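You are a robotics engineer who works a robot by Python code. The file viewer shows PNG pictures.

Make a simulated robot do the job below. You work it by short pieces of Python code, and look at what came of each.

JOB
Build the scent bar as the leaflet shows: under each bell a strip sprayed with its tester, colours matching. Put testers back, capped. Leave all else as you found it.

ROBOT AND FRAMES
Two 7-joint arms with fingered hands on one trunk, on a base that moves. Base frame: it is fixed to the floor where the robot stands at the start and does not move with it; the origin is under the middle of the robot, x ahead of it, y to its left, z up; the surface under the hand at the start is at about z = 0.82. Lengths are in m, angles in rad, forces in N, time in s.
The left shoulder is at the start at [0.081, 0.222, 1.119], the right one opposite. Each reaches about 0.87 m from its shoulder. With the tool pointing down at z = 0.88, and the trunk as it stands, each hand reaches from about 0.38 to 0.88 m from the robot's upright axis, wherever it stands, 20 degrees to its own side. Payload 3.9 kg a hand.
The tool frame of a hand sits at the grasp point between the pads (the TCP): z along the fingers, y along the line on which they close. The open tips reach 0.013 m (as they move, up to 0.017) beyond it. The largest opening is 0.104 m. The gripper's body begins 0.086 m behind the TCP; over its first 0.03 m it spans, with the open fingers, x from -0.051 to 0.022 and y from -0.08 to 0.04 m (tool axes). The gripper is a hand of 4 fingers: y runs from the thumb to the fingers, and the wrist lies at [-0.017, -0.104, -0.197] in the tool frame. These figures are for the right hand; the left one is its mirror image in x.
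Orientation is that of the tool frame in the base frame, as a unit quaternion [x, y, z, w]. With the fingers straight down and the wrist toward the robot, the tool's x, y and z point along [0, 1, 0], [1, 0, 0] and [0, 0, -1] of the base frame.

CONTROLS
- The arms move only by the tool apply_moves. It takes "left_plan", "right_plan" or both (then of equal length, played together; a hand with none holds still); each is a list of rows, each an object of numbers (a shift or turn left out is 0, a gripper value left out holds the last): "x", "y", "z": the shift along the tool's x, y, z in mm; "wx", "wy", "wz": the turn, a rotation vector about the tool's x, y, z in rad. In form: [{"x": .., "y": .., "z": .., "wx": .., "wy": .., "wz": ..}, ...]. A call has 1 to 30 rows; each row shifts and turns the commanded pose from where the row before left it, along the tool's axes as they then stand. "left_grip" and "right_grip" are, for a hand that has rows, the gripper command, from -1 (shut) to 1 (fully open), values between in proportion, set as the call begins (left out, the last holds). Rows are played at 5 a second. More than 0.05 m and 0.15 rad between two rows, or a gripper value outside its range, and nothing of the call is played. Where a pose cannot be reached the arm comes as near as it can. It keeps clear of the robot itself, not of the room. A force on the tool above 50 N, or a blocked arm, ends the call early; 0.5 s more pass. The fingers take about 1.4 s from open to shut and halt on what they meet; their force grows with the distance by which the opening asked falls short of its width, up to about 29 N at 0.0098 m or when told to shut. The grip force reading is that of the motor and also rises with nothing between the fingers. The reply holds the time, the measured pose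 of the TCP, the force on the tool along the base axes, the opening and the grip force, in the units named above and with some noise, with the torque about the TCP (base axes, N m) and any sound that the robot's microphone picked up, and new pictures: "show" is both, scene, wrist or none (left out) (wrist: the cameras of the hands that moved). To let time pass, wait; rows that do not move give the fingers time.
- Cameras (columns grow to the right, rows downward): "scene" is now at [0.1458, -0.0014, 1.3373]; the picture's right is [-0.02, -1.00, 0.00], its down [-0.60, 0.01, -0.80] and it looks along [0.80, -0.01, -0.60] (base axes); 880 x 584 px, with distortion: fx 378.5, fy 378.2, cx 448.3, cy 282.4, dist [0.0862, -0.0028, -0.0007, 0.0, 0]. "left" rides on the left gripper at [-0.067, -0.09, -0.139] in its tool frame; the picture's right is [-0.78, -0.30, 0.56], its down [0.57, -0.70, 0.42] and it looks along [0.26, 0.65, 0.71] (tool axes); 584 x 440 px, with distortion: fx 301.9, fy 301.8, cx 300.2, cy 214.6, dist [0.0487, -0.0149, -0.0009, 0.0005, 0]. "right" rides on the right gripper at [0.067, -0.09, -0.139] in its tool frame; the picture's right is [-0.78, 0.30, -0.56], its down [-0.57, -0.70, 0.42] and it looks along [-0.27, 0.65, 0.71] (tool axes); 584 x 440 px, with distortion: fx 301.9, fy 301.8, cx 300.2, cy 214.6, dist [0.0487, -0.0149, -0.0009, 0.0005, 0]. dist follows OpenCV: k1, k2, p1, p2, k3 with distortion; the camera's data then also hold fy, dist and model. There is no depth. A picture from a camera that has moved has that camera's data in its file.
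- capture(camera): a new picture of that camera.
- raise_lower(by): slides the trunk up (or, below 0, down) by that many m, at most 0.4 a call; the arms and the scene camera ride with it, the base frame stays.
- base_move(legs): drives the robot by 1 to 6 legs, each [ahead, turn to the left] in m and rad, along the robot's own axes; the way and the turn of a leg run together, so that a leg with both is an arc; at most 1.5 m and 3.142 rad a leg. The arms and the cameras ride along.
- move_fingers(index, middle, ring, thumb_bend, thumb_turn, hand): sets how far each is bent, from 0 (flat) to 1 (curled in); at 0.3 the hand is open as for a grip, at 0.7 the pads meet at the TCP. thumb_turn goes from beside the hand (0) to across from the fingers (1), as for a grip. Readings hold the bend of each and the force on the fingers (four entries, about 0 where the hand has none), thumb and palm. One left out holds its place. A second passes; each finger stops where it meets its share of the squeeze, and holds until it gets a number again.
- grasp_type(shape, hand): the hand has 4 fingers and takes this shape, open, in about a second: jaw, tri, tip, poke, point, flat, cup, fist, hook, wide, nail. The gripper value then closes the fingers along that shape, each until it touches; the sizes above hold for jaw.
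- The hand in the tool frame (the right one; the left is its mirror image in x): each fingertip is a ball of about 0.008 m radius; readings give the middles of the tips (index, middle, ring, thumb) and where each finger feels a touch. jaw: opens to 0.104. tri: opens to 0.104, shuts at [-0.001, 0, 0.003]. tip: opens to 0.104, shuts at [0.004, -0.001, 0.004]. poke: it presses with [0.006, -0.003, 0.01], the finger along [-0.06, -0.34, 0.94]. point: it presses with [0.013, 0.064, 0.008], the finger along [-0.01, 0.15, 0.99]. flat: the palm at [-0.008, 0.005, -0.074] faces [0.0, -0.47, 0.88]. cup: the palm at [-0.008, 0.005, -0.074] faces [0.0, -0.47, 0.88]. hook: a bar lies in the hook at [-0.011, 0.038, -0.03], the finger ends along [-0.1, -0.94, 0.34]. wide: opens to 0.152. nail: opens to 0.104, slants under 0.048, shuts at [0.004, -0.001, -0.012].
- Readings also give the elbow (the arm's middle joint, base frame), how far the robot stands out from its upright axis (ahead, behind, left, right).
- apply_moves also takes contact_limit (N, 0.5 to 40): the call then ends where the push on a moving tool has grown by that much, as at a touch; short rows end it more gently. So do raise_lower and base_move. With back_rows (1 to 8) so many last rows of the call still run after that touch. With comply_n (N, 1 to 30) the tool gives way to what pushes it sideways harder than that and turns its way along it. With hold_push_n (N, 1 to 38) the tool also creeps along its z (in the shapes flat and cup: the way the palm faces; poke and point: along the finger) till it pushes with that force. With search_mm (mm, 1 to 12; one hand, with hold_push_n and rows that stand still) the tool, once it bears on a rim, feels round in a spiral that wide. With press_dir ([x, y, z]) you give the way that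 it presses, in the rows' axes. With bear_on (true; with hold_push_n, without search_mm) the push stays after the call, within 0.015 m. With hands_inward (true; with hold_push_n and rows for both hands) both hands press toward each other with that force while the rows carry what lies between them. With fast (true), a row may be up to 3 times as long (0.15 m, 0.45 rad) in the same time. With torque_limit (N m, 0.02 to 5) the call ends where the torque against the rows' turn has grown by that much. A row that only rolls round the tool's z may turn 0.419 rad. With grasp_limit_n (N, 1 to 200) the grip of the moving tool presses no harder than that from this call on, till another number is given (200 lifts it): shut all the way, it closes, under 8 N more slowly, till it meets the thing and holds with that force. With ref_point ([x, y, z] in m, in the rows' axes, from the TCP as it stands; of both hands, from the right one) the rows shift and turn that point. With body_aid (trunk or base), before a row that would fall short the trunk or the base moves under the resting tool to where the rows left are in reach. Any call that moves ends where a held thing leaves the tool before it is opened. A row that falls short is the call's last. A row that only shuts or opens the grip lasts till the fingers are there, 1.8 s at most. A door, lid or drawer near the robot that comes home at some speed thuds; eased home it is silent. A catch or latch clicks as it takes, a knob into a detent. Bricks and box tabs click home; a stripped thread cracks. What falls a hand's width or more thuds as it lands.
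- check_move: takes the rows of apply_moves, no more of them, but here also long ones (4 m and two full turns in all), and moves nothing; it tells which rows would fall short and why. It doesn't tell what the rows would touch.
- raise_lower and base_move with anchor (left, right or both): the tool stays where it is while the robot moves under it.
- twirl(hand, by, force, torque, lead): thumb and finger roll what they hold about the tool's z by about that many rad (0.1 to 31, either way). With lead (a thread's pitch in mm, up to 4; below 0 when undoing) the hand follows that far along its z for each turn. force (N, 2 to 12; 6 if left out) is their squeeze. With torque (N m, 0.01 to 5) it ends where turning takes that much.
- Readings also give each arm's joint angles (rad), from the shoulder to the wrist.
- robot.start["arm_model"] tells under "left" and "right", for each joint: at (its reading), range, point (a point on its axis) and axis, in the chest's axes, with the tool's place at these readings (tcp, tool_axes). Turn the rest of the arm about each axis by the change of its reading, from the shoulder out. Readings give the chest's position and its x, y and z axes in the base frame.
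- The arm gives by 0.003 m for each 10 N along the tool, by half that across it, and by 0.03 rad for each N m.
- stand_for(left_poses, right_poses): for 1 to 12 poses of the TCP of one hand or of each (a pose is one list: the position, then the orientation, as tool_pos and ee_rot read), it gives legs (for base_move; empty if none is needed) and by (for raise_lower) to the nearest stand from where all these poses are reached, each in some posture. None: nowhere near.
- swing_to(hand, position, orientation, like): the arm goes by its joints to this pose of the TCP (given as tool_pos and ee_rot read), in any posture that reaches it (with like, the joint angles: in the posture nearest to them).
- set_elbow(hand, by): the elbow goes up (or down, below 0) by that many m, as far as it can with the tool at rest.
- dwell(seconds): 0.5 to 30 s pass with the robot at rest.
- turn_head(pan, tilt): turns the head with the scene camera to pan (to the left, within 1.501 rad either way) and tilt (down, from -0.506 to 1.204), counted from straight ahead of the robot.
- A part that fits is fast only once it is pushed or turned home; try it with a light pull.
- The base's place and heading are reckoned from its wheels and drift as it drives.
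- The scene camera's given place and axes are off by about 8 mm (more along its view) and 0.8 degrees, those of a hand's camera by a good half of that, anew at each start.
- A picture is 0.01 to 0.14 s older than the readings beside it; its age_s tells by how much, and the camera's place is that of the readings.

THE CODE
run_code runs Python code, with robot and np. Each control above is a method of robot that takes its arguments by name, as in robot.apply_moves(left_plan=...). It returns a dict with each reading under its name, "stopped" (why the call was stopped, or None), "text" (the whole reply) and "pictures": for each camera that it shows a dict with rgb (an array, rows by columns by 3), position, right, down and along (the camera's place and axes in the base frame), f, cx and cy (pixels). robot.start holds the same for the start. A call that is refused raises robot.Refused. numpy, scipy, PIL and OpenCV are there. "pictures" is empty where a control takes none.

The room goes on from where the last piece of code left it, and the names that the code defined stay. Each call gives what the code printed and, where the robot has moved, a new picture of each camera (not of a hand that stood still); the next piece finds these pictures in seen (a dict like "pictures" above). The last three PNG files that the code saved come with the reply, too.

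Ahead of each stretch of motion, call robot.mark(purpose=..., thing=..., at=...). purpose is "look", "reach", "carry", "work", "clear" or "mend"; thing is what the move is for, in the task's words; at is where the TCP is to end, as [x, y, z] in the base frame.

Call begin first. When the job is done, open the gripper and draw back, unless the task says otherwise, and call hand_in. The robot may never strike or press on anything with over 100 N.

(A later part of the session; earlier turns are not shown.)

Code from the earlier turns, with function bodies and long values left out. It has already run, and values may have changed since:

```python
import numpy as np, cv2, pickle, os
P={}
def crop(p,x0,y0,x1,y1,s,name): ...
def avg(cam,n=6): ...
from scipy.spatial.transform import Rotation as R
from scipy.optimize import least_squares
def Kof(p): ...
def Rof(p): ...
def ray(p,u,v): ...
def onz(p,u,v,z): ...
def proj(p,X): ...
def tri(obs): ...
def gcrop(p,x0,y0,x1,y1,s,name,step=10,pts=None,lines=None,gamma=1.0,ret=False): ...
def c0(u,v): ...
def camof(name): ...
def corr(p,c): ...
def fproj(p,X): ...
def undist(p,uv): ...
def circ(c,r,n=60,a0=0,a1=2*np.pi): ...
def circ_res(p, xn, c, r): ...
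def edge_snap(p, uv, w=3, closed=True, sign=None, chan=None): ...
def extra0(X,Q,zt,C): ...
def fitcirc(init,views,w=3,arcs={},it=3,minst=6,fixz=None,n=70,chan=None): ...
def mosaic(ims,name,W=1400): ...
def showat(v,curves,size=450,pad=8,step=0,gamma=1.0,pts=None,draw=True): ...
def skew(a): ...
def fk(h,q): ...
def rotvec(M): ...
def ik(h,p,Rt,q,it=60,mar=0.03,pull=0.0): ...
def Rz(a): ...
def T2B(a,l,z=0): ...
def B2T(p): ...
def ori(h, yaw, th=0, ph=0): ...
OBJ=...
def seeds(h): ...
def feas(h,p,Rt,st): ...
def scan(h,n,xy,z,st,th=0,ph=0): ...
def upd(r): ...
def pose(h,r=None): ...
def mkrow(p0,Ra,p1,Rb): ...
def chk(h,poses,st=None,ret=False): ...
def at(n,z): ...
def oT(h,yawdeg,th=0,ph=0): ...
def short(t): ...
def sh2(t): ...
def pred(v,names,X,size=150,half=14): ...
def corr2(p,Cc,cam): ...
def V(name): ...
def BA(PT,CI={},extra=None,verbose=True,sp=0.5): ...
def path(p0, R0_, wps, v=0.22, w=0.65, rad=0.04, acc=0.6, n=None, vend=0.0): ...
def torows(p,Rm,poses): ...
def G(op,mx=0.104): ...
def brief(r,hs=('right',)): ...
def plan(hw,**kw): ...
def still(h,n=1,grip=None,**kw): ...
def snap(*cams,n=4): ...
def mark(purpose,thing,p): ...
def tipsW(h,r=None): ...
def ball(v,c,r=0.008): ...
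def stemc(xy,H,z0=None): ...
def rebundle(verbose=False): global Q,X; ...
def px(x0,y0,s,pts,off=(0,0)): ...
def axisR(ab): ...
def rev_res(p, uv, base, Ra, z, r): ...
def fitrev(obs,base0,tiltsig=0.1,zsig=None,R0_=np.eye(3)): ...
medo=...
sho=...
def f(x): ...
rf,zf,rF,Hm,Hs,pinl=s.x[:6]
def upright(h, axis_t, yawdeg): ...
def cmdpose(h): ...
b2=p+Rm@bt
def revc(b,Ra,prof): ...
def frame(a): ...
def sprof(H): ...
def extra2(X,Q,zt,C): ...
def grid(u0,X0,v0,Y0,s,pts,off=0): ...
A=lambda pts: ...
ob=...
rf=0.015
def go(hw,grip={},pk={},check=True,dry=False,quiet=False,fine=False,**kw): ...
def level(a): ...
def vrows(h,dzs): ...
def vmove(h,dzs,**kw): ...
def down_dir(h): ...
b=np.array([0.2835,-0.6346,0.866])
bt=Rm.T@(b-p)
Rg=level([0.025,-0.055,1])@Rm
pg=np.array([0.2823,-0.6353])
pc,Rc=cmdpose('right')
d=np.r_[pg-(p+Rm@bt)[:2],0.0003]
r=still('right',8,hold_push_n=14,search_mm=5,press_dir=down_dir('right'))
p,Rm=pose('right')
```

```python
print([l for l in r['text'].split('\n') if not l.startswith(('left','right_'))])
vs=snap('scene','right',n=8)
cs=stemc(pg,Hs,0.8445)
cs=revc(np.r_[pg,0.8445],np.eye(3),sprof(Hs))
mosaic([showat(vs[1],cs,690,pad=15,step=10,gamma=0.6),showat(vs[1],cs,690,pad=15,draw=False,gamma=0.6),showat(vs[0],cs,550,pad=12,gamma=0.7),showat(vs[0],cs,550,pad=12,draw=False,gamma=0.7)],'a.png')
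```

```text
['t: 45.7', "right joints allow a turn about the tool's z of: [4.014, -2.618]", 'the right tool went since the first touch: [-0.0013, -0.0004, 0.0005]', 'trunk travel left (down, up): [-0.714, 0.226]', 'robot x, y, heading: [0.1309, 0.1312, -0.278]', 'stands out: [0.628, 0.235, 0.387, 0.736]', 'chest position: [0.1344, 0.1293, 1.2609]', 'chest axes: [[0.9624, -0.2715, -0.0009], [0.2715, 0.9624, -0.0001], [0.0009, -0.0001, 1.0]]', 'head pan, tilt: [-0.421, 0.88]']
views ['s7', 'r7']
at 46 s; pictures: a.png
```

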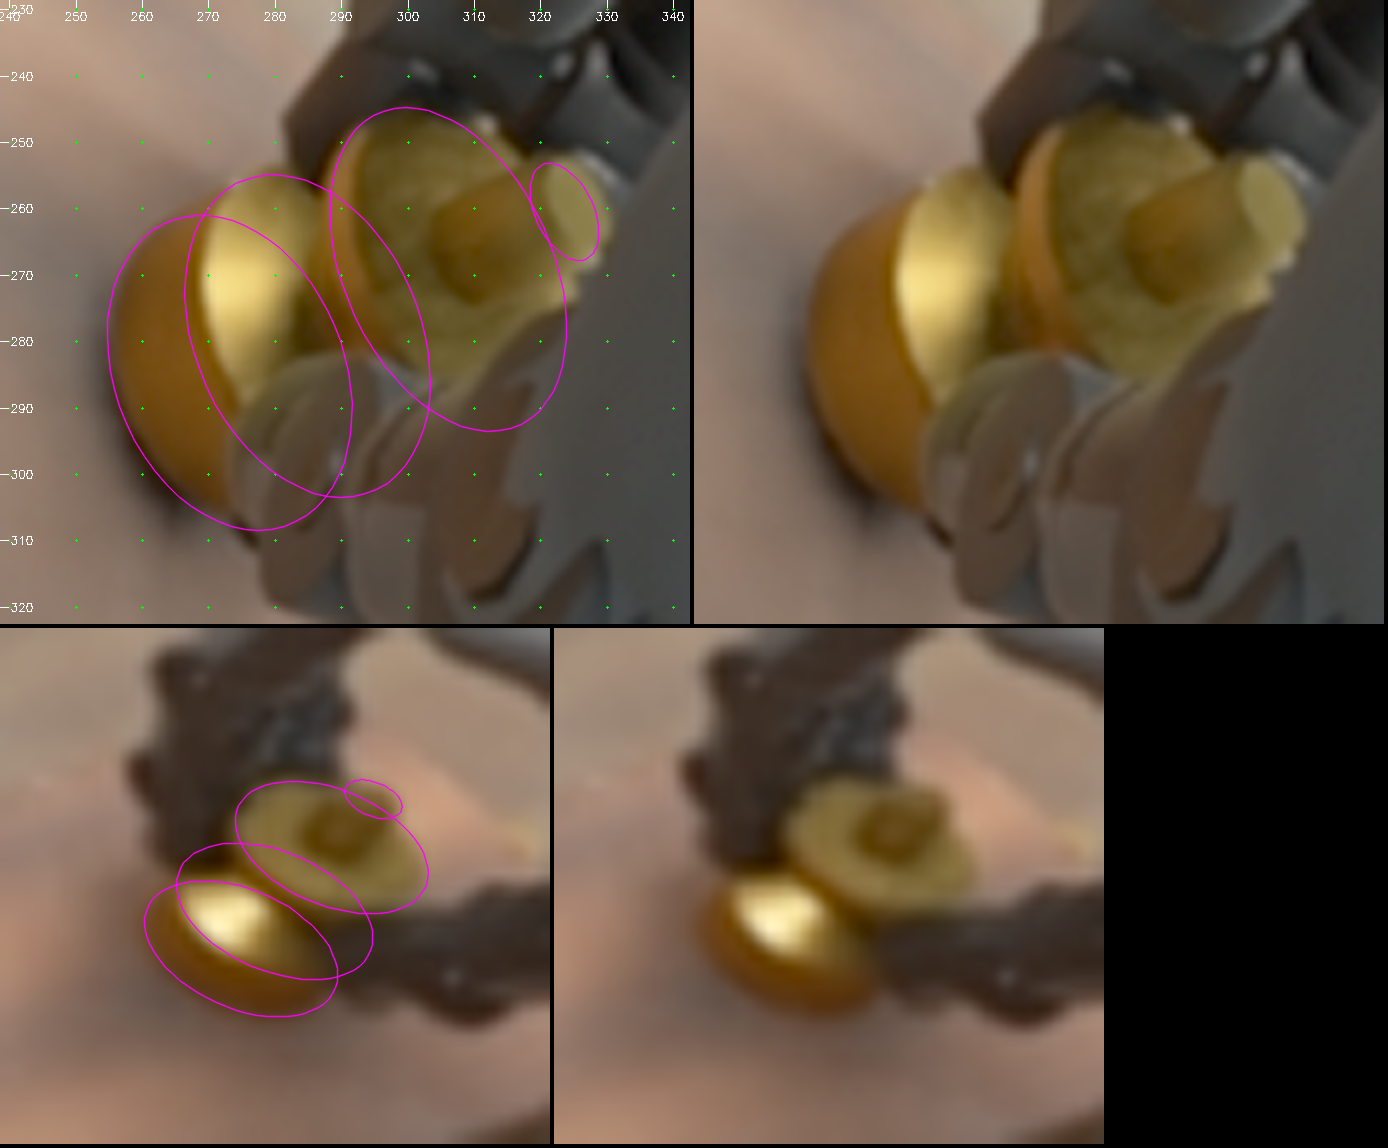

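```python
r=upd(robot.apply_moves(right_plan=vrows('right',[0,0]+[-1]*14),right_grip=-1,contact_limit=25));brief(r)
p,Rm=pose('right');print('foot',p+Rm@bt)
print([l for l in r['text'].split('\n') if not l.startswith(('left','right_'))])
vs=snap('scene','right',n=8)
cs=revc(np.r_[pg,0.840],np.eye(3),sprof(Hs))
mosaic([showat(vs[1],cs,600,pad=15,step=10,gamma=0.6),showat(vs[0],cs,550,pad=12,gamma=0.7)],'a.png')
```

```text
right T [ 0.4468 -0.5279  0.8652] B [ 0.2816 -0.6317  0.8652] F [4.6, 4.0, 18.7] M [-0.01, 0.15, -0.04] op 0.0131 gf 29.3 ff [21.0, 15.9, 0.0, 0.0, 36.6, 0.0]
   q [-0.305, 0.602, 0.754, 1.545, 1.112, -1.033, -0.86] elbowT [ 0.0955 -0.2393  1.0442] z [ 0.1076 -0.1952 -0.9749] tips [[0.0082, 0.0147, 0.0042], [-0.0107, 0.0122, 0.0042], [-0.0303, -0.0045, -0.0638], [0.0003, -0.0131, 0.0009]]
t 49.0 stopped None chest z 1.2601 {'right_touch': [[0.0074, 0.0128, 0.0003], [-0.0068, 0.0113, 0.0123], None, [-0.0006, -0.0107, 0.0033]], "right joints allow a turn about the tool's z of": [4.014, -2.443]}
foot [ 0.2823 -0.6359  0.8423]
['t: 49.0', "right joints allow a turn about the tool's z of: [4.014, -2.443]", 'trunk travel left (down, up): [-0.714, 0.226]', 'robot x, y, heading: [0.1309, 0.1312, -0.278]', 'stands out: [0.626, 0.235, 0.39, 0.734]', 'chest position: [0.1341, 0.1329, 1.2601]', 'chest axes: [[0.9623, -0.2721, 0.0007], [0.2721, 0.9623, -0.0033], [0.0002, 0.0034, 1.0]]', 'head pan, tilt: [-0.421, 0.88]']
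views ['s8', 'r8']
at 49 s; pictures: scene, left, a.png
```

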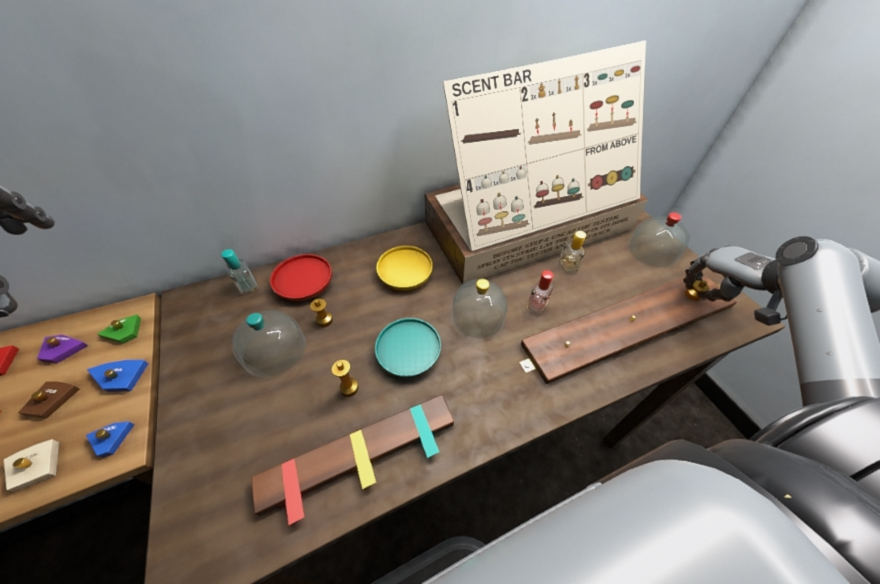

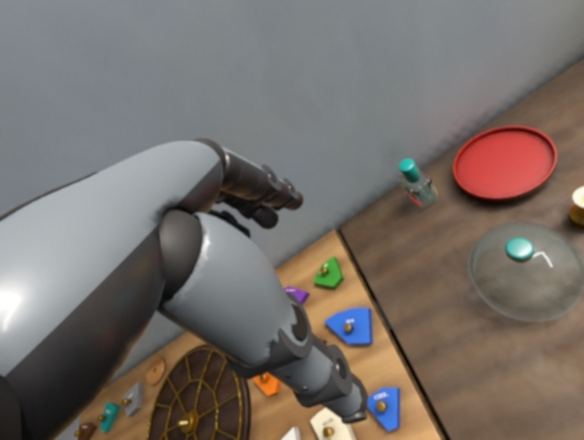

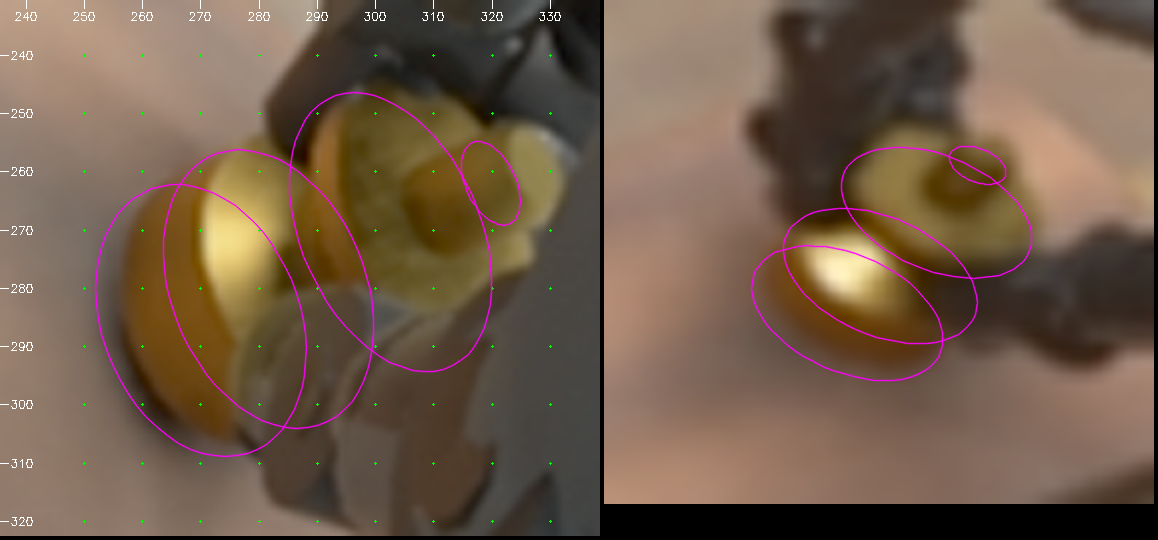

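```python
def extras(r): print([l for l in r['text'].split('\n') if not l.startswith(('left_','right_','trunk','robot x','stands','chest','head','right joints','left joints','t:'))])
try:
    r=still('right',10,hold_push_n=16,comply_n=1.5,press_dir=down_dir('right'))
except robot.Refused as e: print('refused',e)
p,Rm=pose('right');print('foot',p+Rm@bt); extras(r)
vs=snap('scene','right',n=8)
mosaic([showat(vs[1],cs,600,pad=15,step=10,gamma=0.6),showat(vs[0],cs,550,pad=12,gamma=0.7)],'a.png')
```

```text
right T [ 0.4465 -0.5277  0.8651] B [ 0.2814 -0.6314  0.8651] F [-0.6, -0.7, 14.3] M [-0.09, 0.1, -0.06] op 0.0128 gf 29.3 ff [20.0, 16.7, 0.0, 0.1, 34.9, 0.0]
   q [-0.309, 0.597, 0.752, 1.555, 1.105, -1.028, -0.853] elbowT [ 0.0974 -0.2392  1.0403] z [ 0.1085 -0.1968 -0.9744] tips [[0.0082, 0.0147, 0.0042], [-0.0109, 0.0126, 0.0047], [-0.0296, -0.0038, -0.064], [0.0003, -0.0131, 0.0009]]
t 51.2 stopped None chest z 1.2613 {'left_mean force': [-0.14, 0.16, 0.01], 'right_mean force': [1.35, 1.17, 15.33], 'right_touch': [[0.007, 0.0132, 0.0001], [-0.0072, 0.0118, 0.0121], None, [0.0003, -0.0096, 0.0021]], "right joints allow a turn about the tool's z of": [4.014, -2.618]}
foot [ 0.2821 -0.6356  0.8422]
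[]
views ['s9', 'r9']
at 51 s; pictures: scene, a.png
```

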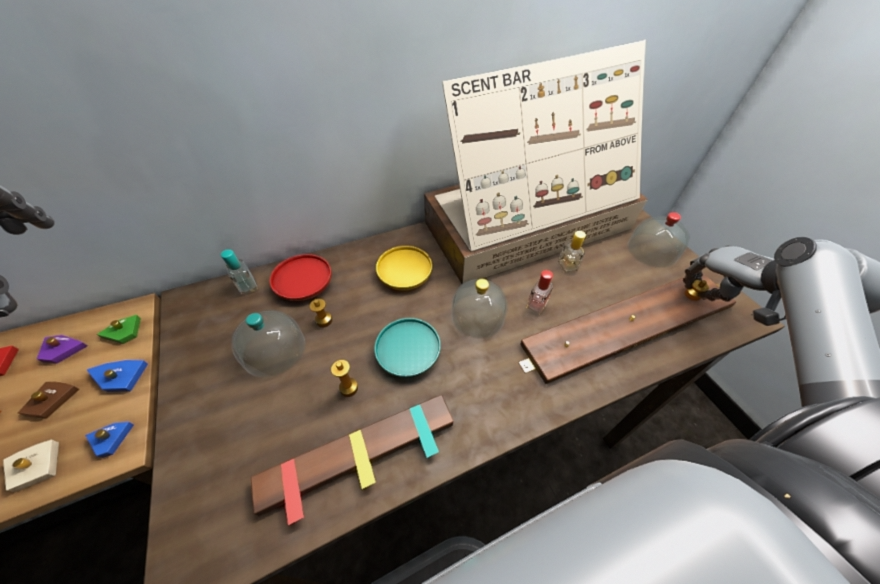

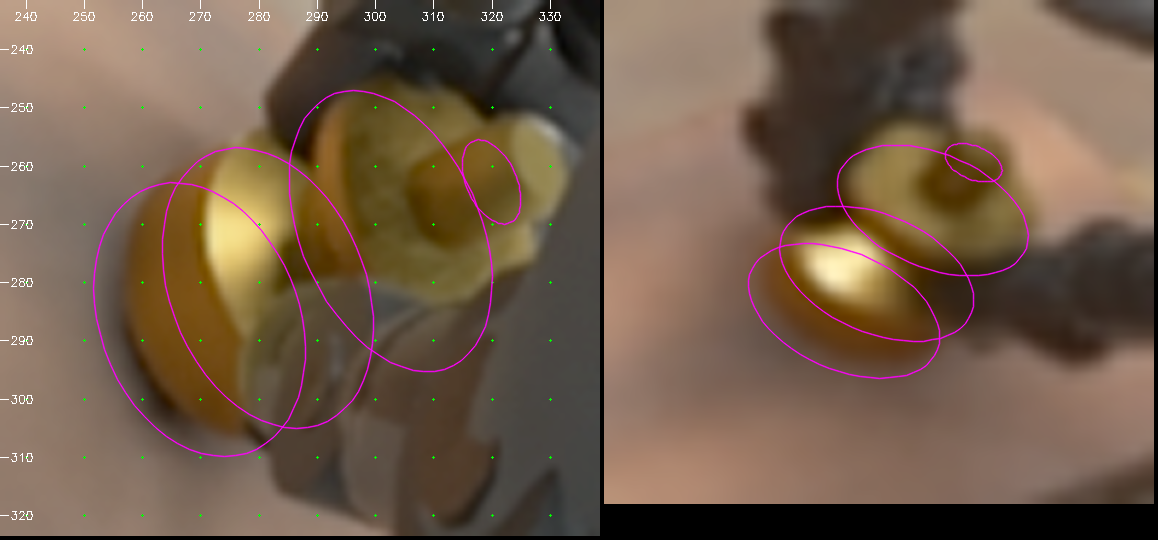

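```python
mosaic([gcrop(P['r6'],280,335,345,430,6,None,10,ret=True),gcrop(P['r9'],290,335,355,430,6,None,10,ret=True),gcrop(P['r6'],5,112,45,160,11,None,5,ret=True),gcrop(P['r9'],10,65,55,115,10,None,5,ret=True),gcrop(P['s4'],710,285,750,320,11,None,5,ret=True),gcrop(P['s1'],680,378,715,413,11,None,5,ret=True)],'a.png')
```

```text
at 51 s; pictures: a.png
```

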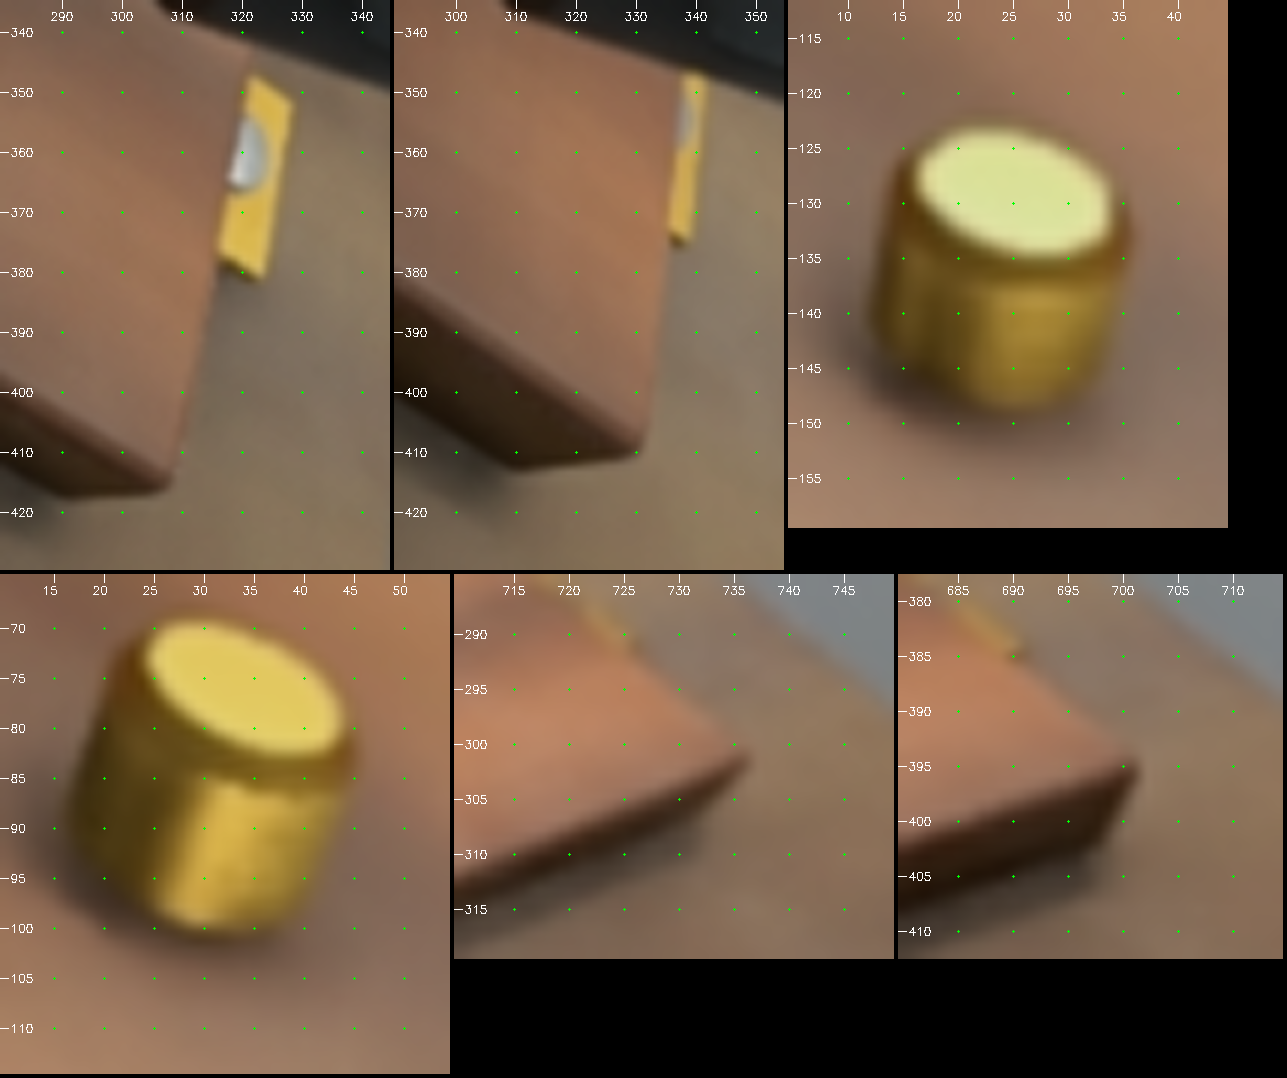

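```python
print('top corner',*tri([(V('r6'),308.3,415.5),(V('r9'),331.5,409.5),(V('s4'),736.5,301.2),(V('s1'),701.5,394.8)]))
print('bottom corner',*tri([(V('r6'),290,418),(V('r9'),309.7,413.5),(V('s1'),697.5,402.2)]))
pt,e=tri([(V('r6'),25,129.1),(V('r9'),34,76.1),(V('s3'),633,316.2),(V('s1'),576.2,404.2)]);print('peg2',pt,e)
def f(x):
    t6=onz(V('r6'),25,129.1,pt[2]);t9=onz(V('r9'),34,76.1,pt[2])
    return np.r_[rev_res(V('r6'),[(12,141),(16,146),(23,149),(30,148),(33.5,144.5)],t6,np.eye(3),-x[0],x[1]),rev_res(V('r9'),[(16.7,90),(21,96.5),(28,100.3),(35,100.5),(40,96.5)],t9,np.eye(3),-x[0],x[1])]
s=least_squares(f,[.01,.004],x_scale=.01);print('peg len,r',s.x,s.fun)
gcrop(P['r9'],245,235,340,315,12,'a.png',5,gamma=0.6)
gcrop(P['s9'],678,268,718,308,22,'b.png',5,gamma=0.7)
```

```text
top corner [ 0.2211 -0.6897  0.8385] [array([ 0.3, -0.9]), array([-0.4,  0.7]), array([0.3, 0. ]), array([-0.1, -0. ])]
bottom corner [ 0.2202 -0.6872  0.8227] [array([-0.1, -1.1]), array([-0.6,  0.2]), array([ 0.5, -0. ])]
peg2 [ 0.3253 -0.491   0.8508] [array([ 0. , -0.9]), array([-1.6,  1.4]), array([-0.1, -0.2]), array([ 0.1, -0.1])]
peg len,r [0.0109 0.0039] [-0.4442 -0.3521  0.2734  0.1289  0.6199 -0.6619  0.034   0.486  -0.0125  0.224 ]
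at 51 s; pictures: a.png, b.png
```

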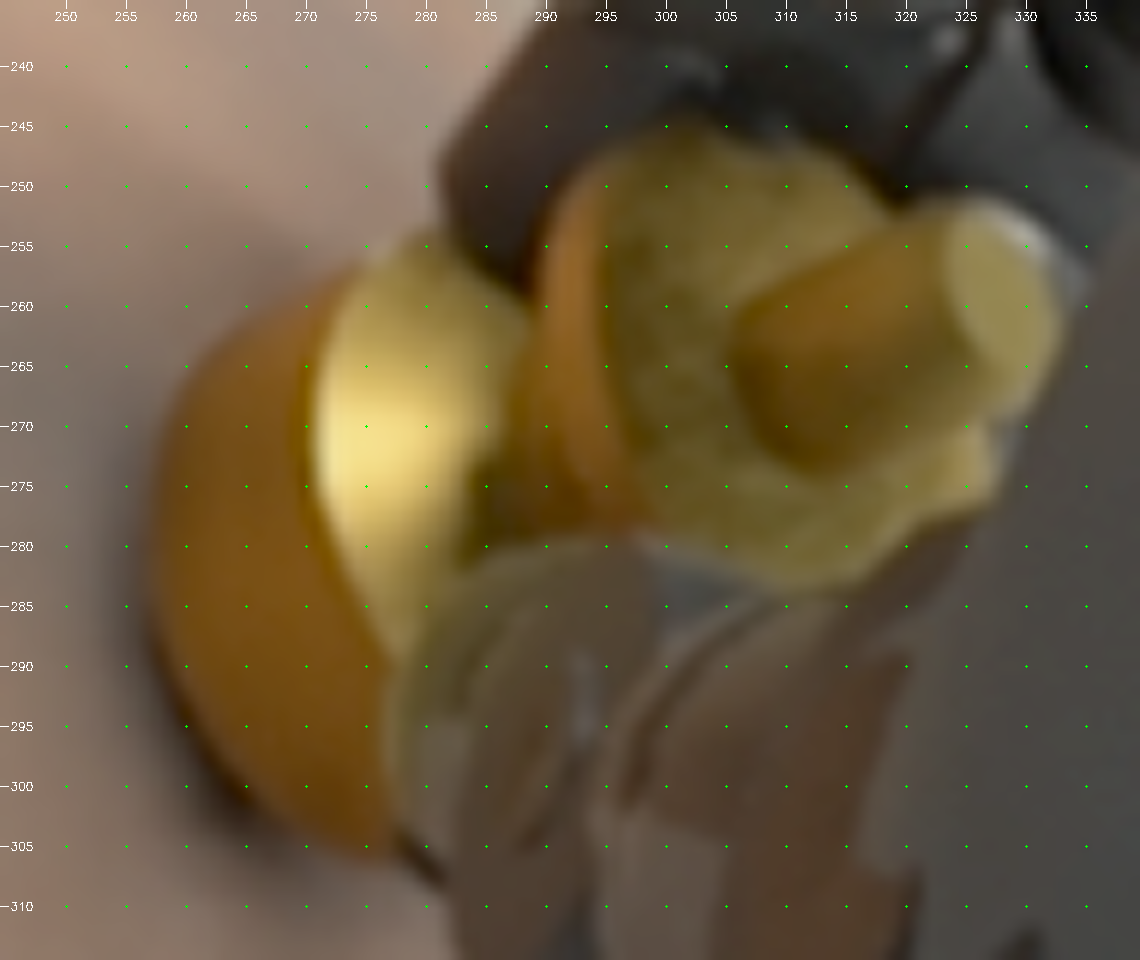

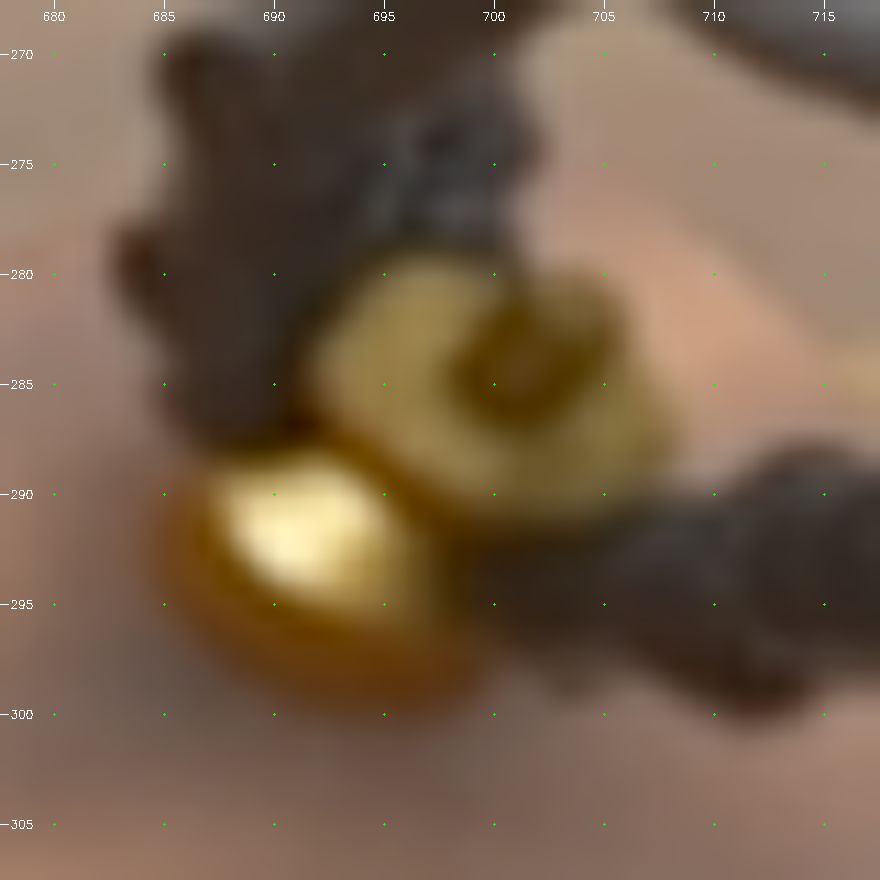

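```python
ob=[('r9',[(257.3,280),(259,268.5),(262,263.5),(259.5,291),(264,299.5),(270,304.5),(276,306.5)],0,rf),('r9',[(270.5,271),(272,261),(275.5,255.8),(272,280),(276.5,288.5)],zf,rf),('r9',[(294.6,260),(295.7,250),(296.8,273)],Hs,rF),('r9',[(328,260.3)],Hs+pinl,0),
('s9',[(703.6,281.6)],Hs+pinl,0),('s9',[(701,284.7)],Hs,0),('s9',[(684.2,292.5),(686,296),(690,299),(695,300.4),(699,299.3)],0,rf)]
b,Ra=fitrev(ob,[*pg,0.844])
b,Ra=fitrev(ob,[*pg,0.844],tiltsig=0.002)
print(tri([(V('r9'),328,260.3),(V('s9'),703.6,281.6)]))
```

```text
base [ 0.2828 -0.6356  0.8436] axis [ 0.0223 -0.0718  0.9972] rms px 0.52 sd [0.0004 0.0005 0.0008 0.0121 0.012 ]
base [ 0.282  -0.6351  0.846 ] axis [-0.0002 -0.0023  1.    ] rms px 0.82 sd [0.0004 0.0005 0.0006 0.0037 0.002 ]
(array([ 0.2824, -0.6359,  0.8855]), [array([-1.8,  0. ]), array([ 0.4, -0.4])])
at 51 s; pictures: none, as the robot has not moved
```

```python
r=still('right',12,hold_push_n=30,comply_n=2,press_dir=down_dir('right'))
p,Rm=pose('right');print('foot',p+Rm@bt); extras(r)
vs=snap('scene','right',n=8)
mosaic([showat(vs[1],cs,600,pad=15,step=10,gamma=0.6),showat(vs[0],cs,550,pad=12,gamma=0.7)],'a.png')
```

```text
right T [ 0.4464 -0.5276  0.8648] B [ 0.2813 -0.6313  0.8648] F [-1.9, -0.2, 27.7] M [-0.1, 0.07, -0.11] op 0.0129 gf 29.0 ff [21.1, 17.3, 0.0, 0.0, 40.5, 0.0]
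   q [-0.305, 0.593, 0.752, 1.548, 1.105, -1.018, -0.864] elbowT [ 0.095  -0.2374  1.0375] z [ 0.1138 -0.2075 -0.9716] tips [[0.0082, 0.0147, 0.0042], [-0.0114, 0.0141, 0.0052], [-0.0296, -0.0038, -0.064], [-0.0013, -0.0134, 0.0005]]
t 53.8 stopped None chest z 1.2617 {'left_mean force': [-0.14, -0.06, 0.3], 'right_mean force': [-0.89, 1.13, 26.75], 'right_touch': [[0.0076, 0.0128, 0.0012], [-0.0074, 0.0114, 0.0123], None, [0.0, -0.0104, 0.0033]], "right joints allow a turn about the tool's z of": [4.014, -2.618]}
foot [ 0.2821 -0.6357  0.842 ]
[]
views ['s10', 'r10']
at 54 s; pictures: scene, a.png
```

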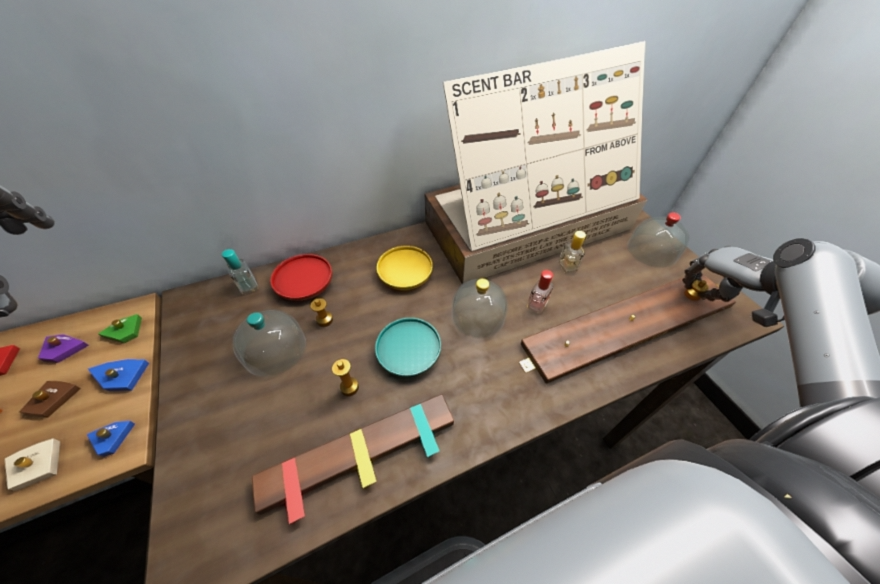

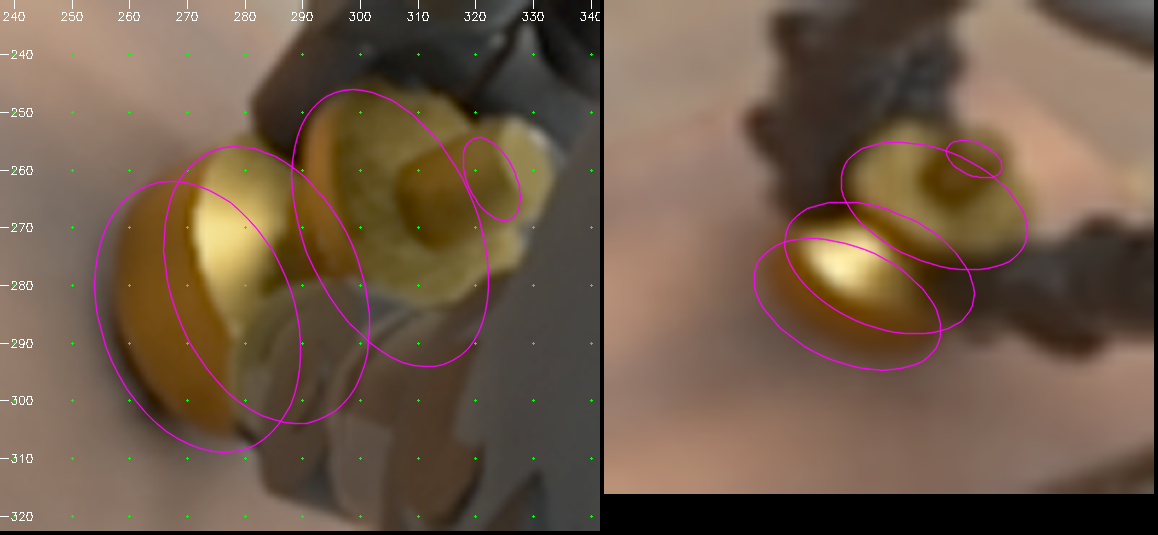

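```python
pc,Rc=cmdpose('right');p,Rm=pose('right');print('cmd-meas',pc-p,R.from_matrix(Rc@Rm.T).as_rotvec())
mark('work','light pull on the short stem',p+[0,0,0.003])
dz=(p-pc)[2]*1000+1.5
r=vmove('right',[dz/4]*4+[0,0])
r=vmove('right',[1,1,1,1,0,0],contact_limit=5)
p,Rm=pose('right');print('foot',p+Rm@bt); extras(r)
vs=snap('scene','right',n=8)
mosaic([showat(vs[1],cs,600,pad=15,step=10,gamma=0.6),showat(vs[0],cs,550,pad=12,gamma=0.7)],'a.png')
```

```text
cmd-meas [-0.0015  0.0002 -0.021 ] [0.0252 0.0073 0.0047]
right T [ 0.4464 -0.5278  0.8654] B [ 0.2813 -0.6315  0.8654] F [2.0, -0.4, -1.4] M [-0.12, 0.06, -0.1] op 0.0126 gf 28.7 ff [21.0, 16.4, 0.0, 0.0, 31.4, 0.0]
   q [-0.316, 0.6, 0.754, 1.566, 1.11, -1.04, -0.843] elbowT [ 0.0985 -0.2402  1.0412] z [ 0.1061 -0.1866 -0.9767] tips [[0.0082, 0.0147, 0.0042], [-0.0115, 0.0129, 0.0051], [-0.0296, -0.0038, -0.064], [0.0, -0.0139, 0.0006]]
t 55.1 stopped None chest z 1.261 {'left_mean force': [0.64, -0.18, 0.03], 'right_mean force': [2.44, -1.2, -1.81], 'right_touch': [[0.0067, 0.0143, -0.0008], [-0.0065, 0.0115, 0.0117], None, [0.0002, -0.0101, 0.0003]], "right joints allow a turn about the tool's z of": [4.014, -2.618]}
right T [ 0.4449 -0.5282  0.8696] B [ 0.2797 -0.6314  0.8696] F [1.1, 0.2, -2.0] M [0.01, 0.01, -0.01] op 0.0123 gf 28.8 ff [19.6, 13.3, 0.0, 0.1, 30.6, 0.0]
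   q [-0.319, 0.606, 0.761, 1.573, 1.117, -1.051, -0.838] elbowT [ 0.0943 -0.2429  1.0437] z [ 0.1097 -0.1813 -0.9773] tips [[0.0082, 0.0147, 0.0042], [-0.011, 0.014, 0.0048], [-0.0296, -0.0038, -0.064], [-0.0012, -0.0135, 0.0015]]
t 56.5 stopped None chest z 1.2611 {'left_mean force': [0.0, 0.23, -0.18], 'right_mean force': [1.23, -1.23, -1.99], 'right_touch': [[0.0071, 0.0138, 0.0], [-0.0074, 0.012, 0.0126], None, [-0.0008, -0.0099, 0.0002]], "right joints allow a turn about the tool's z of": [4.014, -2.618]}
foot [ 0.2804 -0.6352  0.8467]
[]
views ['s11', 'r11']
at 57 s; pictures: scene, right, left, a.png
```

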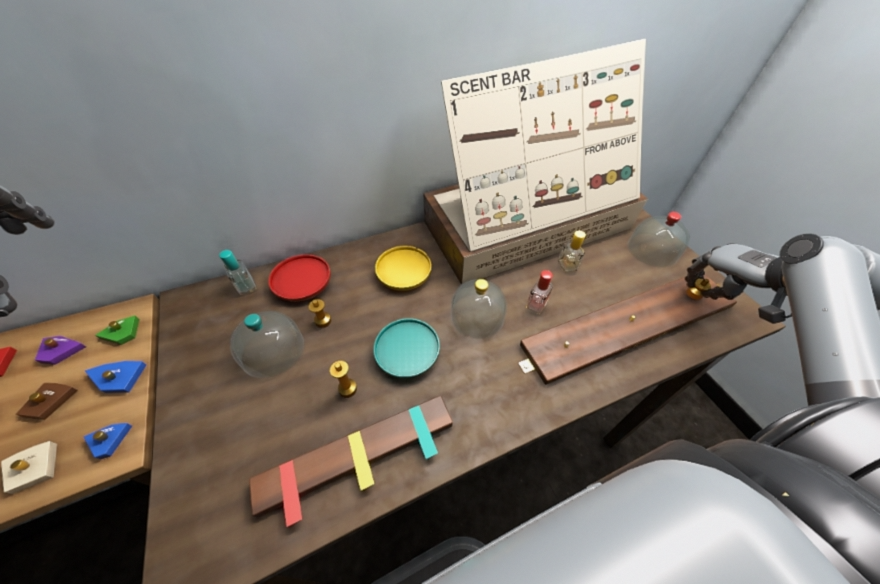

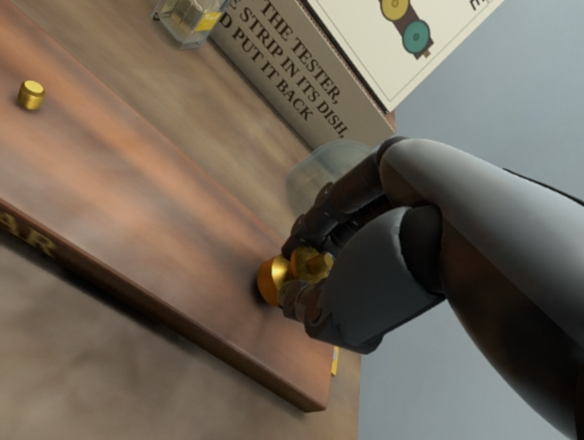

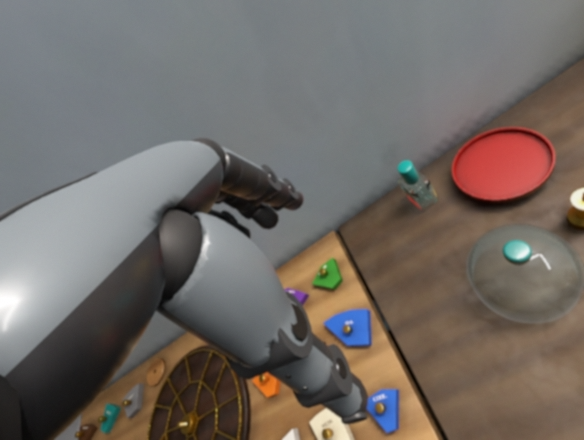

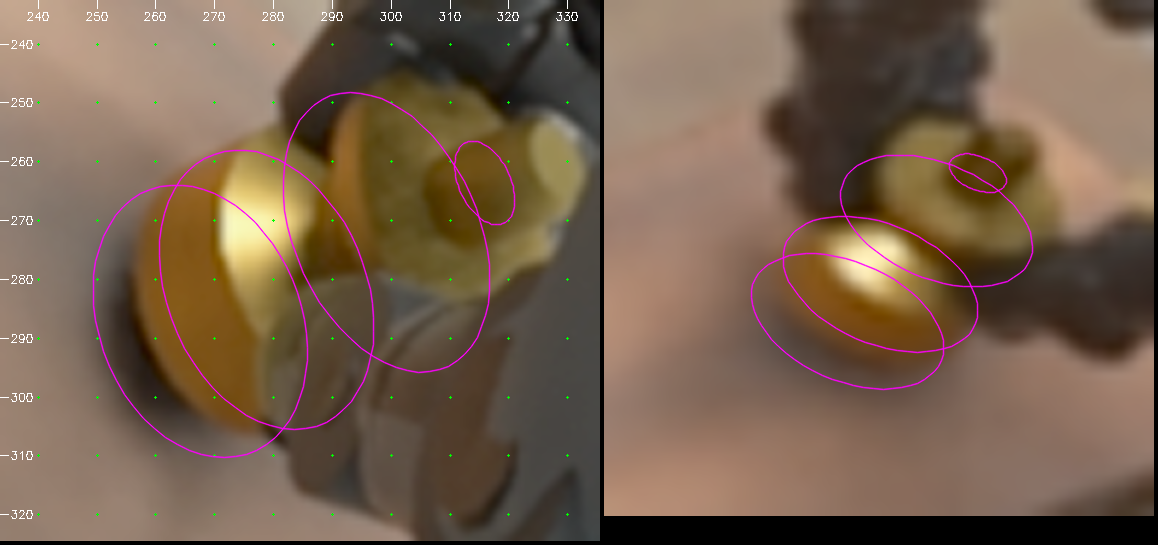

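```python
mosaic([gcrop(P['r11'],245,235,340,315,9,None,5,gamma=0.6,ret=True),gcrop(P['s11'],680,268,715,305,15,None,5,gamma=0.7,ret=True),gcrop(P['r0'],195,162,240,210,12,None,5,gamma=0.7,ret=True),gcrop(P['r0'],165,85,217,150,9,None,5,gamma=0.7,ret=True)],'a.png')
```

```text
at 57 s; pictures: a.png
```

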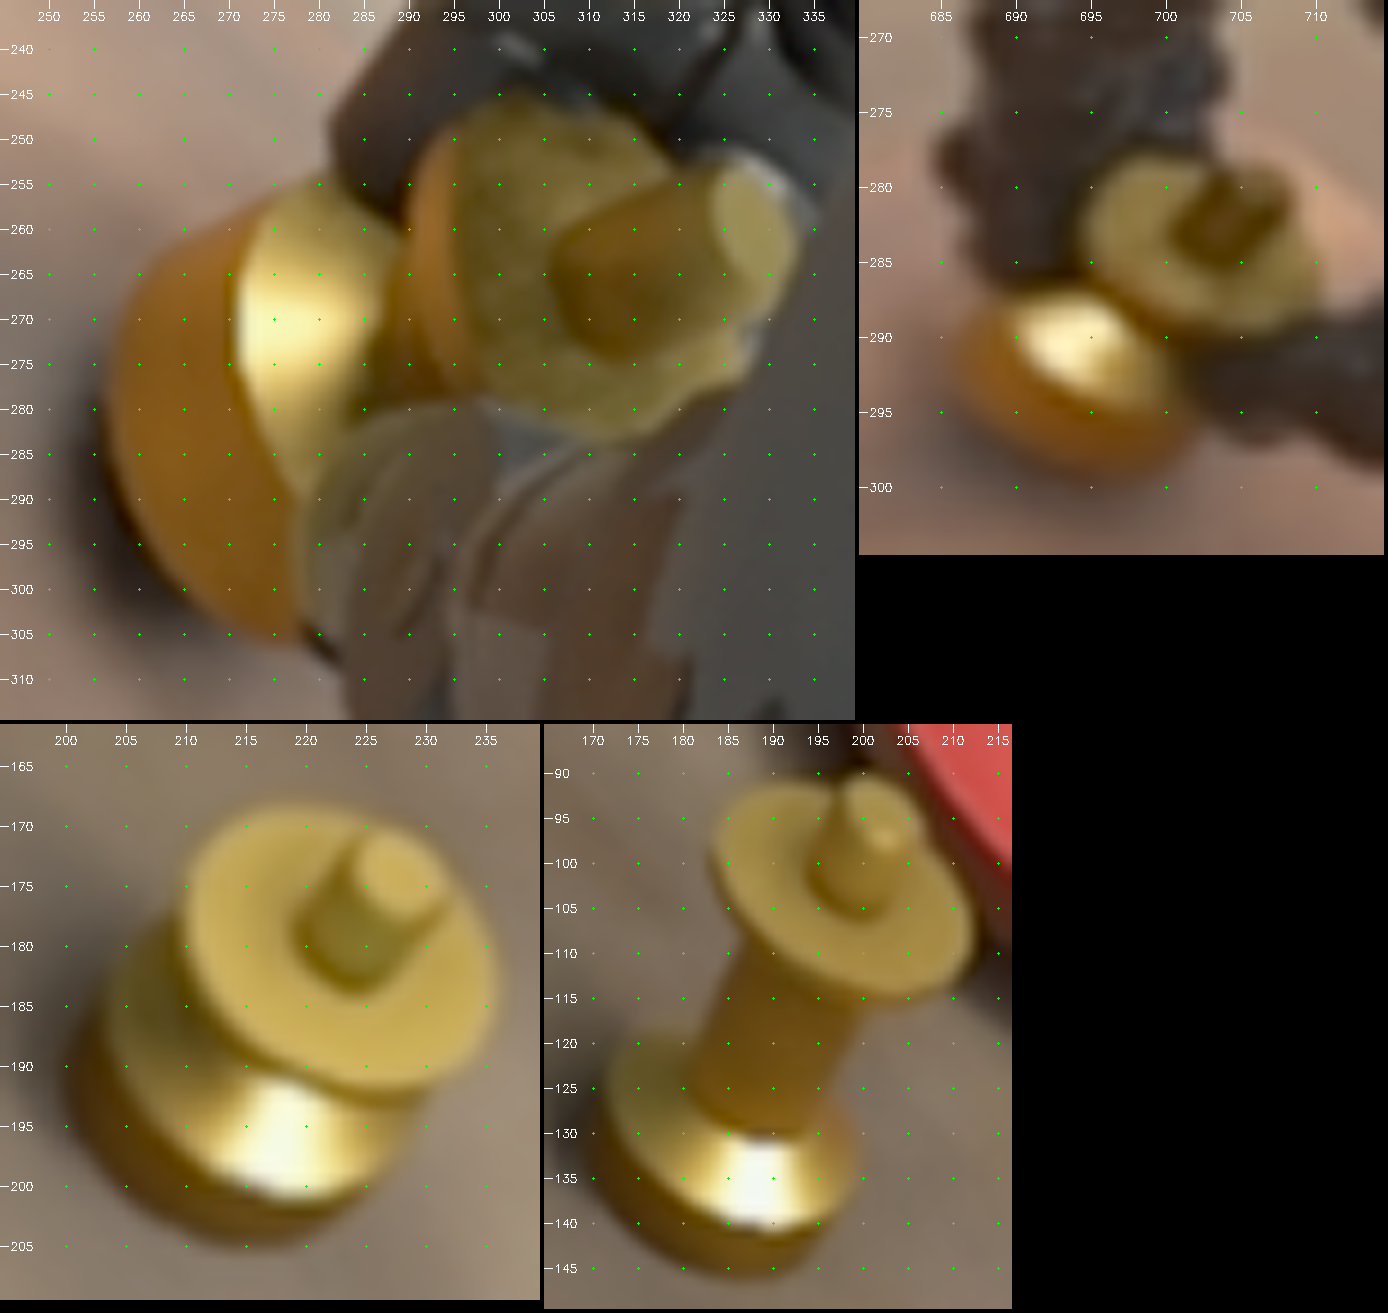

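```python
sho0=dict(bot=[(200.4,192),(202,197.5),(207,202.3),(215,205),(221.5,203.6)],top=[(203.4,186),(205.5,192),(211,198),(219,201.6),(226,198.5)],fl=[(210,178),(212,171.7),(220,168.3),(232.5,174),(236,183),(233.5,189.3),(226,191.8),(216,188)],pin=[(227.7,174)])
medo0=dict(bot=[(169.8,132),(172,138.5),(178,144),(187,146.2),(193,144.3)],top=[(171.7,125),(174,131.5),(181,138.2),(190,141.1),(197,138.5)],fl=[(183.5,99),(186,93),(192,91),(187.5,106.7),(196,112.7),(204,114.5),(210.5,112),(212.3,106.5)],pin=[(202.2,94.3)])
def f(x):
    rf,zt_,rF,Hm,Hs,pin=x[:6]; out=[]
    for o,v,H,xy in [(medo,'r4',Hm,x[6:8]),(sho,'r4',Hs,x[8:10]),(medo0,'r0',Hm,x[10:12]),(sho0,'r0',Hs,x[12:14])]:
        b=np.array([*xy,0.8198])
        for k,z,r_ in [('bot',0,rf),('top',zt_,rf),('fl',H,rF),('pin',H+pin,0)]: out.append(rev_res(V(v),o[k],b,np.eye(3),z,r_))
    return np.concatenate(out)
s=least_squares(f,[.0145,.011,.014,.056,.031,.011,*OBJ['med'],*OBJ['short'],*OBJ['med'],*OBJ['short']],x_scale=.01);print(s.x,np.std(s.fun))
rf,zf,rF,Hm,Hs,pinl=s.x[:6]
ob=[('r11',[(256.7,279),(258.3,270),(261.5,263.5),(259,289.5),(264,299),(270,304.3),(276,306.4)],0,rf),('r11',[(270.7,271),(272,262),(275.7,256.6),(272.3,280),(277.5,289.5)],zf,rf),('r11',[(295.2,260),(296,250.5),(297.5,273),(328.5,272)],Hs,rF),('r11',[(328.2,260)],Hs+pinl,0),('r11',[(305.7,264),(308,271),(313,274.7)],Hs,0.0048),
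('s11',[(706.2,280.2)],Hs+pinl,0),('s11',[(703.2,283.2)],Hs,0),('s11',[(686.2,291),(687.5,294.5),(691,297.7),(696,299.5),(700.5,298.2)],0,rf)]
b,Ra=fitrev(ob,[*pg,0.848])
b,Ra=fitrev(ob[:5],[*pg,0.8485],zsig=0.001)
```

```text
[ 0.0153  0.0107  0.0144  0.0539  0.0288  0.0126  0.7165 -0.0303  0.673  -0.0959  0.7163 -0.0298  0.673  -0.0944] 0.30650552619385873
base [ 0.2813 -0.6342  0.8491] axis [ 0.0064 -0.0564  0.9984] rms px 0.67 sd [0.0005 0.0005 0.0007 0.0113 0.0125]
base [ 0.2816 -0.6346  0.8483] axis [ 0.0135 -0.0648  0.9978] rms px 0.72 sd [0.0006 0.0006 0.0009 0.013  0.0144]
at 57 s; pictures: none, as the robot has not moved
```

```python
p,Rm=pose('right'); b=np.array([0.2814,-0.6344,0.8487]); bt=Rm.T@(b-p); at_=Rm.T@np.array([0.01,-0.06,0.998])
Rg=level([0.01,-0.06,1])@Rm
mark('mend','short stem: lift clear, level, press again',np.r_[pg,0.840]-Rg@bt)
r=go({'right':[(p+[0,0,0.006],Rm),(np.r_[pg,0.856]-Rg@bt,Rg),(np.r_[pg,0.8515]-Rg@bt,Rg)]},pk=dict(v=0.025,w=0.12,acc=0.2,rad=0.002),fine=True)
p,Rm=pose('right');print('foot',p+Rm@bt,'axis',Rm@at_)
```

```text
5 rows
right T [ 0.445  -0.527   0.8735] B [ 0.2801 -0.6303  0.8735] F [0.2, -0.5, -1.7] M [0.03, 0.02, -0.04] op 0.0123 gf 28.7 ff [19.2, 13.3, 0.0, 0.1, 32.0, 0.0]
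   q [-0.337, 0.574, 0.757, 1.62, 1.084, -1.007, -0.852] elbowT [ 0.0875 -0.235   1.0362] z [ 0.1142 -0.2391 -0.9642] tips [[0.0082, 0.0147, 0.0042], [-0.011, 0.0133, 0.0047], [-0.0296, -0.0038, -0.064], [-0.0012, -0.0135, 0.0015]]
t 57.8 stopped None chest z 1.2611 {'right_touch': [[0.0068, 0.013, -0.0006], [-0.0072, 0.011, 0.0116], None, [-0.0009, -0.0101, -0.0003]], "right joints allow a turn about the tool's z of": [4.189, -2.793]}
foot [ 0.2819 -0.6345  0.8528] axis [ 0.0052 -0.0006  0.9998]
at 58 s; pictures: scene, right
```

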